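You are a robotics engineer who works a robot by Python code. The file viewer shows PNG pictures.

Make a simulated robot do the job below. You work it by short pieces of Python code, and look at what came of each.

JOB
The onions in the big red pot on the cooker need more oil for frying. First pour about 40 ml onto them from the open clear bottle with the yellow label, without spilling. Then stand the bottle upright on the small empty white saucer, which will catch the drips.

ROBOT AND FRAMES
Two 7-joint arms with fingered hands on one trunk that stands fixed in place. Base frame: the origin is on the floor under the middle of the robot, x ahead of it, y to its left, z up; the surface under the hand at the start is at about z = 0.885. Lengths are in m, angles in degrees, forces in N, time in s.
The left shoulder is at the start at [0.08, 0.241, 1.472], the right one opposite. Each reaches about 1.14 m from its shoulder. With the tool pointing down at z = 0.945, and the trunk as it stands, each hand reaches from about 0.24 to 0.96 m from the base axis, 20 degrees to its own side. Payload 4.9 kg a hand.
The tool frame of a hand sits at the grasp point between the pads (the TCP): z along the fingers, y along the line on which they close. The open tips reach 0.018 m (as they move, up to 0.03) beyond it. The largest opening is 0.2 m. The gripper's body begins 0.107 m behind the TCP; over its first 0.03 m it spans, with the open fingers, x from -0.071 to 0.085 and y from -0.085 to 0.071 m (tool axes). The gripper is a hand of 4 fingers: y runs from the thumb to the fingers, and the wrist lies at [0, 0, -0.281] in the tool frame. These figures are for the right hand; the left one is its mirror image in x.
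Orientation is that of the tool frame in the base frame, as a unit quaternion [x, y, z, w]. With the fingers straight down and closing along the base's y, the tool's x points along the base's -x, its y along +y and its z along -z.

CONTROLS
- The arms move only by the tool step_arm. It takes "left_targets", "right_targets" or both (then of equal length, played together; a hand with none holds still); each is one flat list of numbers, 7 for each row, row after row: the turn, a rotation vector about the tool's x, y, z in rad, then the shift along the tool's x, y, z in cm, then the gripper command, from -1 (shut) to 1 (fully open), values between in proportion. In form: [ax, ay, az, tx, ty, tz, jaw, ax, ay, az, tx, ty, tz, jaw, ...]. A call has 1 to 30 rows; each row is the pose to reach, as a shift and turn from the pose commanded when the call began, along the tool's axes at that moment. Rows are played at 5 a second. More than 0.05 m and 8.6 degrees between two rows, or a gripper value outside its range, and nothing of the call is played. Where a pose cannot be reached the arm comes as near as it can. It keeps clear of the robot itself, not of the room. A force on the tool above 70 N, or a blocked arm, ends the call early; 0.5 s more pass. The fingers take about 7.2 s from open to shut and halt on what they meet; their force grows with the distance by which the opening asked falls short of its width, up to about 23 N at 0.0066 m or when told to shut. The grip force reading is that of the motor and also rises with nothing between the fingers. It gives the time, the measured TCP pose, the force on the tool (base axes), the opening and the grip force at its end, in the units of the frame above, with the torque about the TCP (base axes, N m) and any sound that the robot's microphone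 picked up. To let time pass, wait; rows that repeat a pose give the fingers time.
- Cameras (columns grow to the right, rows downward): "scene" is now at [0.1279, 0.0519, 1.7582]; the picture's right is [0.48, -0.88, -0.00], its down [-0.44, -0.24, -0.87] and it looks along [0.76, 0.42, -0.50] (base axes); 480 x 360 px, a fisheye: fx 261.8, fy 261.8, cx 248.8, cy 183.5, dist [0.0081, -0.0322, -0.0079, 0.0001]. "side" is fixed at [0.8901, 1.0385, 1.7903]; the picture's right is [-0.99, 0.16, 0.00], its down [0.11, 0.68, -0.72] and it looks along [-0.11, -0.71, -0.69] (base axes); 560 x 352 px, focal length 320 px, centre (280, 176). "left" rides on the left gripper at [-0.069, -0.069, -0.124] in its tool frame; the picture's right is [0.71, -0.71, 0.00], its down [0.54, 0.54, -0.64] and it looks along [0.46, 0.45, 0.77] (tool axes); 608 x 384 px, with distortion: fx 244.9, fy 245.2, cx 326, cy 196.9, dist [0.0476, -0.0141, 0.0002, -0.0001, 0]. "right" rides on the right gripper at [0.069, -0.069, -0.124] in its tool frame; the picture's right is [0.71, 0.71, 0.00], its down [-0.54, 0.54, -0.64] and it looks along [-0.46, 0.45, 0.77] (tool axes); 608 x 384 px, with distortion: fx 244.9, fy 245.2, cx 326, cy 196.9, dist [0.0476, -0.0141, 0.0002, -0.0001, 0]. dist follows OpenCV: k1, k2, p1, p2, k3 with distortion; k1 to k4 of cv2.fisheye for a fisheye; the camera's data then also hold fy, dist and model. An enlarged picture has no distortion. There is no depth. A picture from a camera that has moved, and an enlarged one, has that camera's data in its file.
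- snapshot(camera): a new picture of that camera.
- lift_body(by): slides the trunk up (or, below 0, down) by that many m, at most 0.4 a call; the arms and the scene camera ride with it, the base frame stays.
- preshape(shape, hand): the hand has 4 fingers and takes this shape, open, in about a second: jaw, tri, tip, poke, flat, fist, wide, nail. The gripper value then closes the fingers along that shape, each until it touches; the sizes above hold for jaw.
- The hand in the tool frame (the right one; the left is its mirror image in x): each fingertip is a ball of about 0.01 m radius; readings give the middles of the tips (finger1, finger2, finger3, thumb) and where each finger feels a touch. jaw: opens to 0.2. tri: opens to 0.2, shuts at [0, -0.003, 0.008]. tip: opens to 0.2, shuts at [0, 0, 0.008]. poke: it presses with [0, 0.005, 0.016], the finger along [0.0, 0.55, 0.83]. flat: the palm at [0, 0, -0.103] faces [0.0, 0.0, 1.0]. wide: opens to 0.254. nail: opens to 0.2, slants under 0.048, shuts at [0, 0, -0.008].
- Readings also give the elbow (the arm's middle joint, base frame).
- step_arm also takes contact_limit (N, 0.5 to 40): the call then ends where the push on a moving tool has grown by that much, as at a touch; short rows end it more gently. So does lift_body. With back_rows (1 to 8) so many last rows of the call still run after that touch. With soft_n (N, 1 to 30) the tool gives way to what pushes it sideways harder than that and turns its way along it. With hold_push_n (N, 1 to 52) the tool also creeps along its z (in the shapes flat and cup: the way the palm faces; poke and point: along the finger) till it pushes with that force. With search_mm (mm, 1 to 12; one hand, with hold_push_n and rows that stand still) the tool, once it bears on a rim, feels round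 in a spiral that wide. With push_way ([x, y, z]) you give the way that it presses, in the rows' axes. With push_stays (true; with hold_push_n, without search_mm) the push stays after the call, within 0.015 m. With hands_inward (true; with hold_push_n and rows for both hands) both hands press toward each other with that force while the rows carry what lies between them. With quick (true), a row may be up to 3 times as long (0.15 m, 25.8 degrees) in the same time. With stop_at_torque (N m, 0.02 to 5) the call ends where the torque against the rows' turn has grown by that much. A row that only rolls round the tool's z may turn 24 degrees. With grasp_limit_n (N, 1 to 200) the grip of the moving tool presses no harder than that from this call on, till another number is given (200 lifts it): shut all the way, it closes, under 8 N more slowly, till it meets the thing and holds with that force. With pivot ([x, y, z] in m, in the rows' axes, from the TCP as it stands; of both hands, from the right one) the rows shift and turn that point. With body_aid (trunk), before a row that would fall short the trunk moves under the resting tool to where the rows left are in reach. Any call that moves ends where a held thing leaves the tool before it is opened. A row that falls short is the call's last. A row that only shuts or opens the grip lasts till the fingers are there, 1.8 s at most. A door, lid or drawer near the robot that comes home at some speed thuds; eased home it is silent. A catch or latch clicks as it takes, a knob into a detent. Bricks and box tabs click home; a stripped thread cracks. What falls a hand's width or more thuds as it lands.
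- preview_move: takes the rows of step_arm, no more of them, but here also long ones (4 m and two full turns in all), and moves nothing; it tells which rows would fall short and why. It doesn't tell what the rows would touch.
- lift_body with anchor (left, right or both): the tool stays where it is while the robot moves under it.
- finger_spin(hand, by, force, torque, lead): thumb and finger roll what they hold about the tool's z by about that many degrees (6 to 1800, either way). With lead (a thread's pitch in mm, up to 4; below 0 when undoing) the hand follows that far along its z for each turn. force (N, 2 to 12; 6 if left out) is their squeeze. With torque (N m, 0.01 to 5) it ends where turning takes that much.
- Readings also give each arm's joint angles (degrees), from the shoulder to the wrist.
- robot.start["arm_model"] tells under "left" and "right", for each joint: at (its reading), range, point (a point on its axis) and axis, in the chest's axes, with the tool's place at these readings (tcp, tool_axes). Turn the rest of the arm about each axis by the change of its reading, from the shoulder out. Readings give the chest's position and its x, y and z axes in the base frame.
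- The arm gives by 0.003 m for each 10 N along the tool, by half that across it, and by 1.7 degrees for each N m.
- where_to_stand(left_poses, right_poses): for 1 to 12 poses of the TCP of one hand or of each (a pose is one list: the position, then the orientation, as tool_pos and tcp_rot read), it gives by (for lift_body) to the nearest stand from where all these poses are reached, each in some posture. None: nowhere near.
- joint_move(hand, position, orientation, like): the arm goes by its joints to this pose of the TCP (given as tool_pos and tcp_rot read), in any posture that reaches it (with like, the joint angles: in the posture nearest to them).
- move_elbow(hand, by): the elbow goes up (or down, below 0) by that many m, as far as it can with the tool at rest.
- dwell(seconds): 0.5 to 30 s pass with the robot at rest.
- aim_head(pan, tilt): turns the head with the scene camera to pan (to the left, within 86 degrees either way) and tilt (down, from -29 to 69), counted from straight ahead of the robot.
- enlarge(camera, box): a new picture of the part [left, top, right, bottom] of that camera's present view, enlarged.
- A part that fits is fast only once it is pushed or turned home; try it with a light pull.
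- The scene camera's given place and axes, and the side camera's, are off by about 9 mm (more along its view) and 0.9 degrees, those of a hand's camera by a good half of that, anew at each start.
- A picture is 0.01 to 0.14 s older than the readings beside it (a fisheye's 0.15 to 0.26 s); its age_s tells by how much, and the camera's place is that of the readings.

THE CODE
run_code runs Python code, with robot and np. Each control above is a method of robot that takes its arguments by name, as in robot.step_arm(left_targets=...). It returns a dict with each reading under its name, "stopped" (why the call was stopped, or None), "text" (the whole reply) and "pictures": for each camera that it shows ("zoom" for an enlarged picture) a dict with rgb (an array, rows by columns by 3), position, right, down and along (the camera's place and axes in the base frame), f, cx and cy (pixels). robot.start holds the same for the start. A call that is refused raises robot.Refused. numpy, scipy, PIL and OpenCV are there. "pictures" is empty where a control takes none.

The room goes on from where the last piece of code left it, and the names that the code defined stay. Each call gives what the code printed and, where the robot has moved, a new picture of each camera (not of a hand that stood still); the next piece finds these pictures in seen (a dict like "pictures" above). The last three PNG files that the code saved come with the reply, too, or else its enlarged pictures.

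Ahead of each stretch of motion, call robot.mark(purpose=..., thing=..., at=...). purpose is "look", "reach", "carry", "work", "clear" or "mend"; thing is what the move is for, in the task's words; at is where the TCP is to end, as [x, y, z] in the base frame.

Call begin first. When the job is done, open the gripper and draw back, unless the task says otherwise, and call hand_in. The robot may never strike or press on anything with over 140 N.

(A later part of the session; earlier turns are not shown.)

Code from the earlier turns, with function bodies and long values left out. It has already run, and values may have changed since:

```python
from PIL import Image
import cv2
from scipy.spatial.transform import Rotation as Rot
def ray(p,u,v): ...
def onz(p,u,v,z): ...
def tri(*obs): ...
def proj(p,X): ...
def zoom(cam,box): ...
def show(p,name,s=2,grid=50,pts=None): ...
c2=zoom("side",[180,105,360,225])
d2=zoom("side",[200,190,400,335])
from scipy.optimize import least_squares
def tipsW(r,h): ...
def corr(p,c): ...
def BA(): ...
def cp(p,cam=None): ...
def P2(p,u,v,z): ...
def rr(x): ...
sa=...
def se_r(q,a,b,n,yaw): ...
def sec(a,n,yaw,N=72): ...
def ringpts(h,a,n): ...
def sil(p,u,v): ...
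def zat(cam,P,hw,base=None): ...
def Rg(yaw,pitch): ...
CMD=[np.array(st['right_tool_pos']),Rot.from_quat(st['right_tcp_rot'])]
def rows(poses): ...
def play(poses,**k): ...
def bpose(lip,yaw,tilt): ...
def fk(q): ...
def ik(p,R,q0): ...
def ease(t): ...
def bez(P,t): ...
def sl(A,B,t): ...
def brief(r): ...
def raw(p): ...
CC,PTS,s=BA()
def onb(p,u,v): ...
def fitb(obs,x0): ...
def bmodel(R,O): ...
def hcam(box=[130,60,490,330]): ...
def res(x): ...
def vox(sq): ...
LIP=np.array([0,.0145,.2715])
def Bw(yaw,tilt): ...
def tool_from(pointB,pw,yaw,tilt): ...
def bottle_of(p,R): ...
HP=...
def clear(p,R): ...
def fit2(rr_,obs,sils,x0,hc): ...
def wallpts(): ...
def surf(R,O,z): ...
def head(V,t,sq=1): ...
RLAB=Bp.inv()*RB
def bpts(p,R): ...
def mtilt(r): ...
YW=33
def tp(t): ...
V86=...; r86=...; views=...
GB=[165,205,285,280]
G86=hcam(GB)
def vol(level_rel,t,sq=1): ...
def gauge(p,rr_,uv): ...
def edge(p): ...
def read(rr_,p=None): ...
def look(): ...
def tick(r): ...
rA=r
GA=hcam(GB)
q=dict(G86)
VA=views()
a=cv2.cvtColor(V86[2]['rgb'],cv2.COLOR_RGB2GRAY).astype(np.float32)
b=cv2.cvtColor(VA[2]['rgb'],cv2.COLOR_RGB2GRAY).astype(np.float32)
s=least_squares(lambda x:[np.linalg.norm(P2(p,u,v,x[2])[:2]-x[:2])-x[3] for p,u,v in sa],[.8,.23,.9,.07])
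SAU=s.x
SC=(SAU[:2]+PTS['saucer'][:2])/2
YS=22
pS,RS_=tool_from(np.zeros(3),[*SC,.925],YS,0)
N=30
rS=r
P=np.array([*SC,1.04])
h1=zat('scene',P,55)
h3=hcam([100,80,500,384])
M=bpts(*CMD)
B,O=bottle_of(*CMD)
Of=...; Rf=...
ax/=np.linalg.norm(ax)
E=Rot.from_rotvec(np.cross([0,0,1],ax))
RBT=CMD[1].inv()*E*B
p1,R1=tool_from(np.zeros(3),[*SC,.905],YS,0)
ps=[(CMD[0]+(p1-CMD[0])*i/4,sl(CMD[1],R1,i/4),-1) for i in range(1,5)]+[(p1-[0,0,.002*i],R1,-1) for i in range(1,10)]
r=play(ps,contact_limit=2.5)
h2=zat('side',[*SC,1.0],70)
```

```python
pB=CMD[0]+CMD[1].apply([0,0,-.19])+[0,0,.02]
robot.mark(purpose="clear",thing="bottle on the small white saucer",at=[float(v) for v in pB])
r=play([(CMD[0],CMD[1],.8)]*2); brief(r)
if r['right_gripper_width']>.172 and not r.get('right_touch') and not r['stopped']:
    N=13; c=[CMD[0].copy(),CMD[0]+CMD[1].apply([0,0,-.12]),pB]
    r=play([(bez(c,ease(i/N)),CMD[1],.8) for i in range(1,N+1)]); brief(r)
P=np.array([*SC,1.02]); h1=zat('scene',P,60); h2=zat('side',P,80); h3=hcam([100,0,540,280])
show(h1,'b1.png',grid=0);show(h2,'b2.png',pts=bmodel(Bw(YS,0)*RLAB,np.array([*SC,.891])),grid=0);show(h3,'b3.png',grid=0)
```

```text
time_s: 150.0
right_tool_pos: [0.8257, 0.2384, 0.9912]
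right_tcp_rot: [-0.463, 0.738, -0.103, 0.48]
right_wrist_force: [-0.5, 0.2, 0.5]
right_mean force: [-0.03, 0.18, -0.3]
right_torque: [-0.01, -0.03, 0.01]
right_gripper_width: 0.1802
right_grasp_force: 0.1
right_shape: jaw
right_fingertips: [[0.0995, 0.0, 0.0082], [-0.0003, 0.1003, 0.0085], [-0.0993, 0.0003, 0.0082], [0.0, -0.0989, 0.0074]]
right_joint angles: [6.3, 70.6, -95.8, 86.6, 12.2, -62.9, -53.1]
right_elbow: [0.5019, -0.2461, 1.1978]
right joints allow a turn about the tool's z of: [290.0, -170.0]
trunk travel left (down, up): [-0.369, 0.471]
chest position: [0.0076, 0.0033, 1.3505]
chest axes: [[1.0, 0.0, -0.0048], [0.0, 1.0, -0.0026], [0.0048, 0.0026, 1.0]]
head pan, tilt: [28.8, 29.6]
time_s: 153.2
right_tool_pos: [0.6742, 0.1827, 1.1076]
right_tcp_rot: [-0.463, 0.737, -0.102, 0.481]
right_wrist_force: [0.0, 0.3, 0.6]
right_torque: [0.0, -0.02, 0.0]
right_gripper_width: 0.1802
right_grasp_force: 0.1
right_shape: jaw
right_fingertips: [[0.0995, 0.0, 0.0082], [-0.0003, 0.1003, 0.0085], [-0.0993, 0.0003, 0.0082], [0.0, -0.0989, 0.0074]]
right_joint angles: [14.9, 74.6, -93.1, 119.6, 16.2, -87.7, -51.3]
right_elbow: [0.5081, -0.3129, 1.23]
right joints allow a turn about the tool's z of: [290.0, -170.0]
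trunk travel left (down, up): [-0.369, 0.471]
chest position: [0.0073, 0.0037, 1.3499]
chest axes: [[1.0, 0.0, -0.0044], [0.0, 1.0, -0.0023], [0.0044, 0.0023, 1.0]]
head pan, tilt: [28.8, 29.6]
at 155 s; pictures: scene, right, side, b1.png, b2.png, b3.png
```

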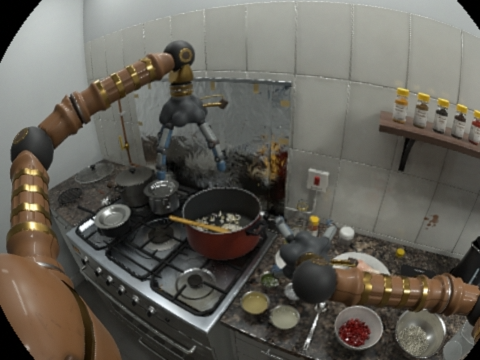

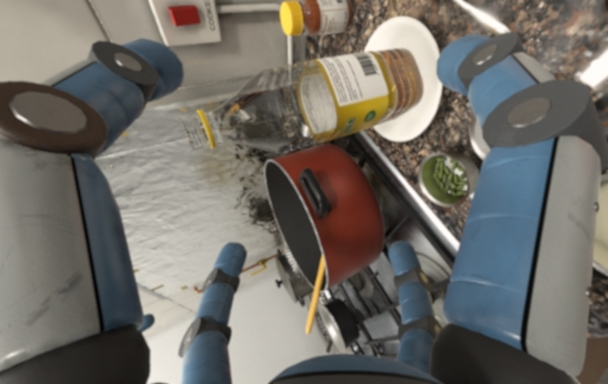

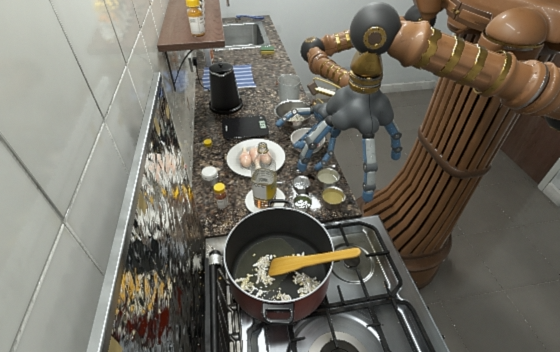

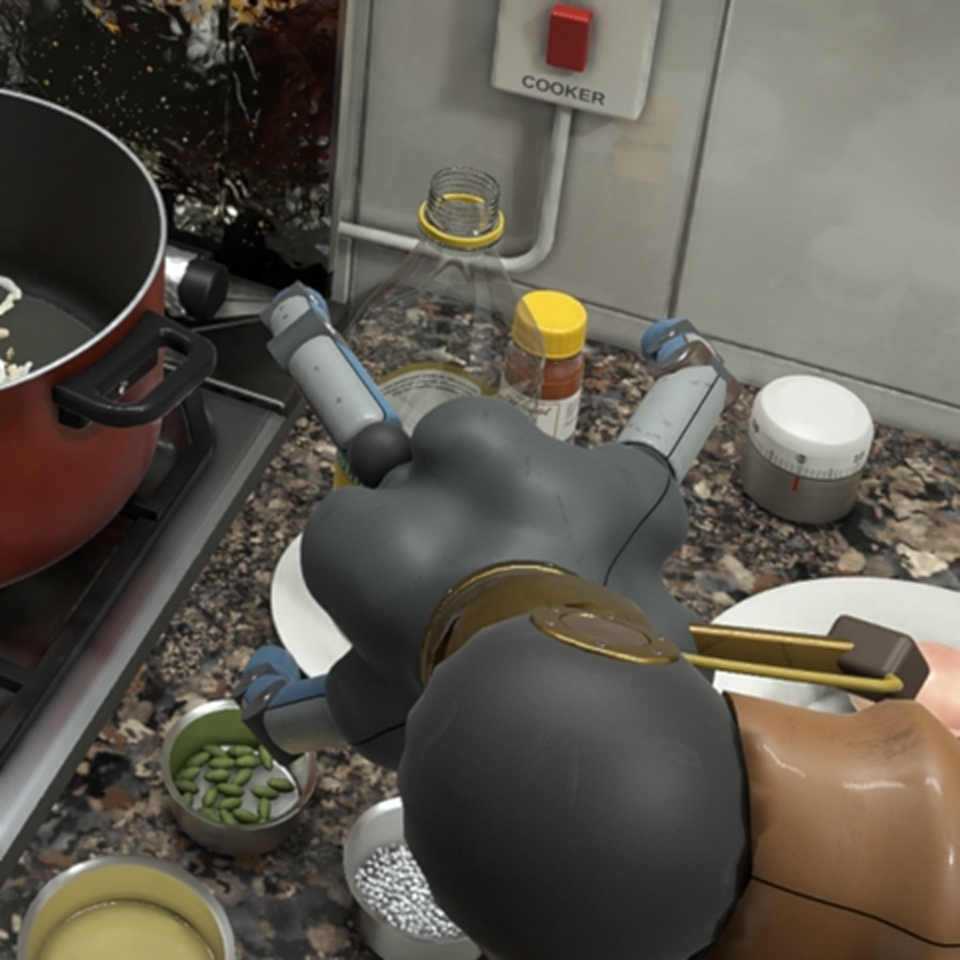

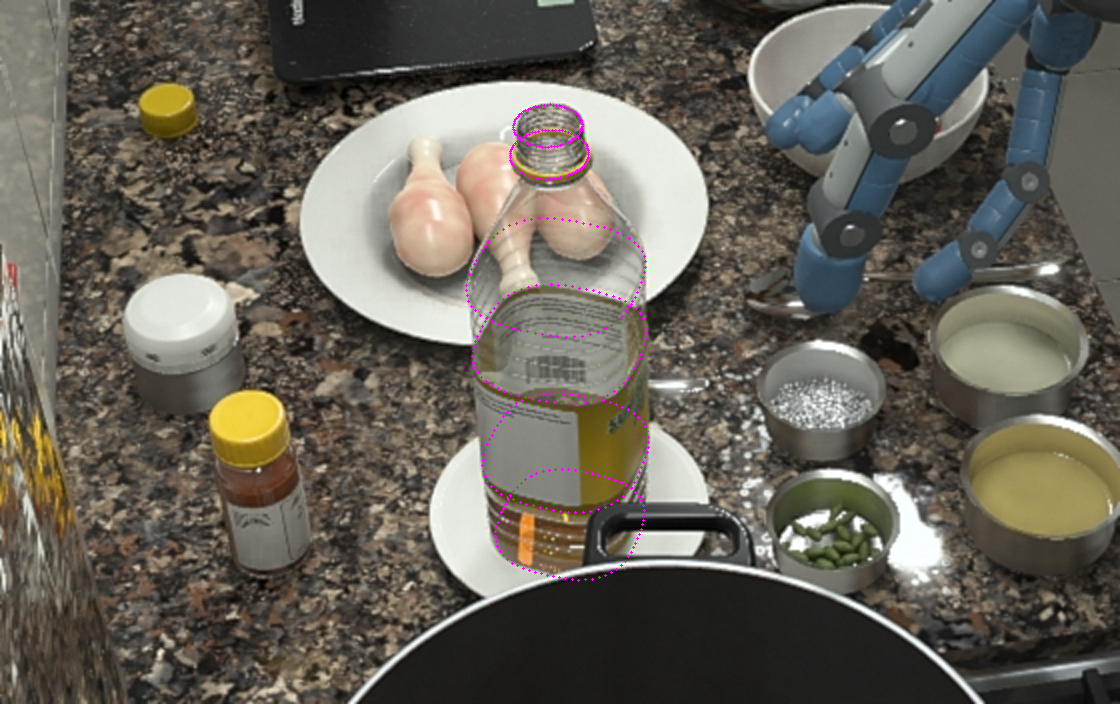

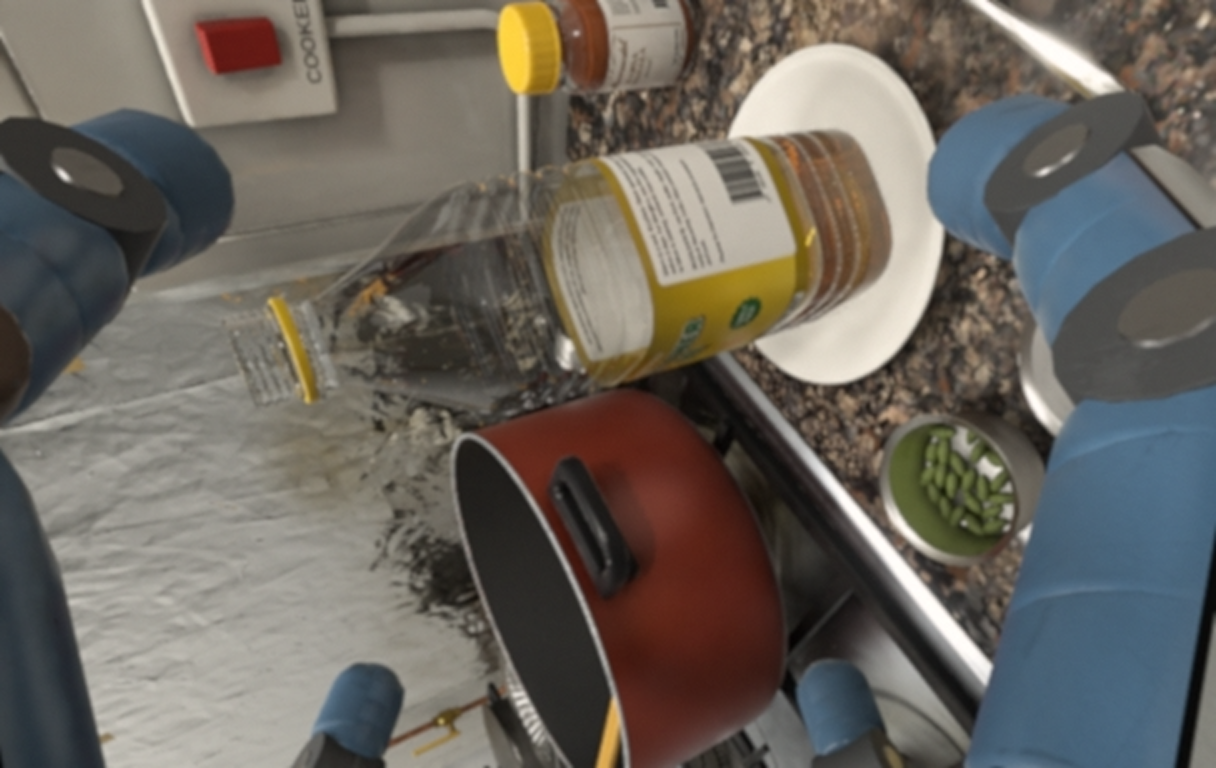

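```python
n2=zoom("side",[180,105,360,225]); n3=zoom("side",[200,190,400,335])
Image.fromarray(np.vstack([np.hstack([c2['rgb'],n2['rgb']]),np.hstack([d2['rgb'],n3['rgb']])])).save('b1.png')
Image.fromarray(cv2.resize(np.hstack([c2['rgb'][270:,80:260],n2['rgb'][270:,80:260]]),None,fx=3.5,fy=3.5,interpolation=cv2.INTER_CUBIC)).save('b2.png')
```

```text
at 159 s; pictures: b1.png, b2.png
```

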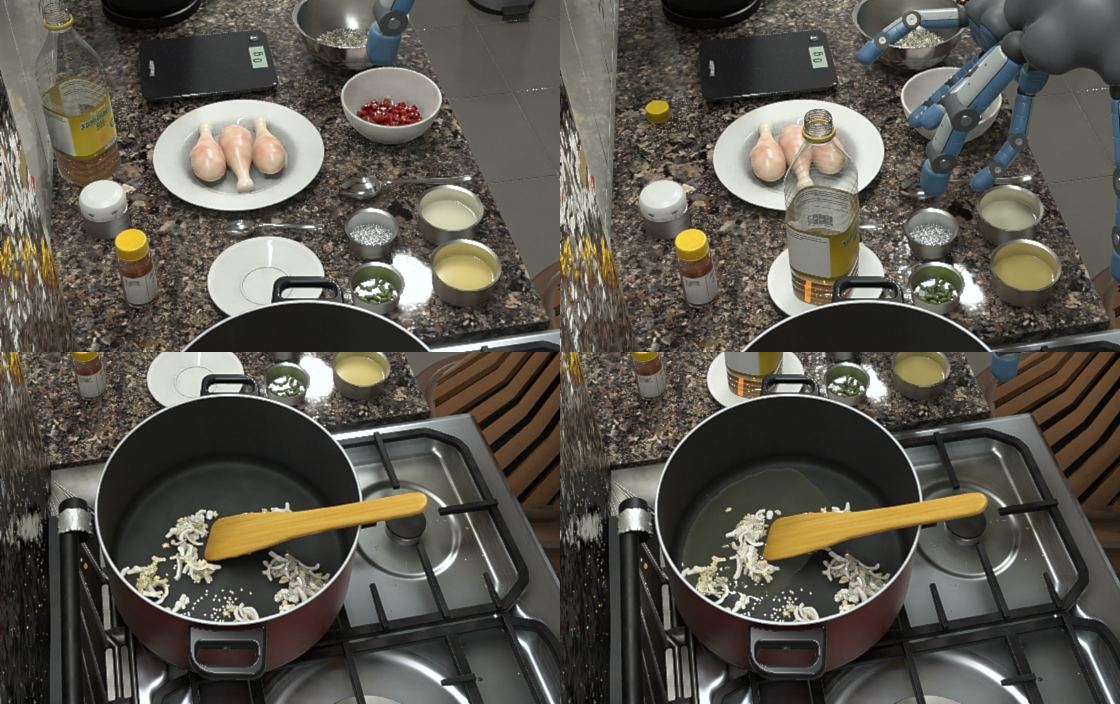

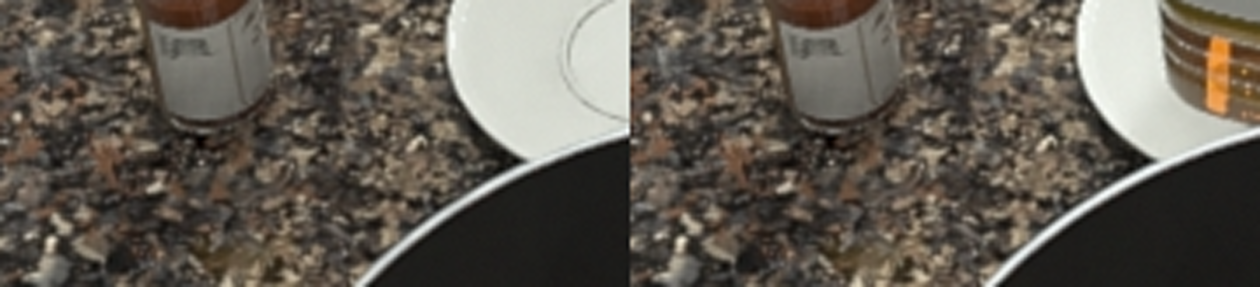

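Request:
hand_in()

```text
Handed in.
```

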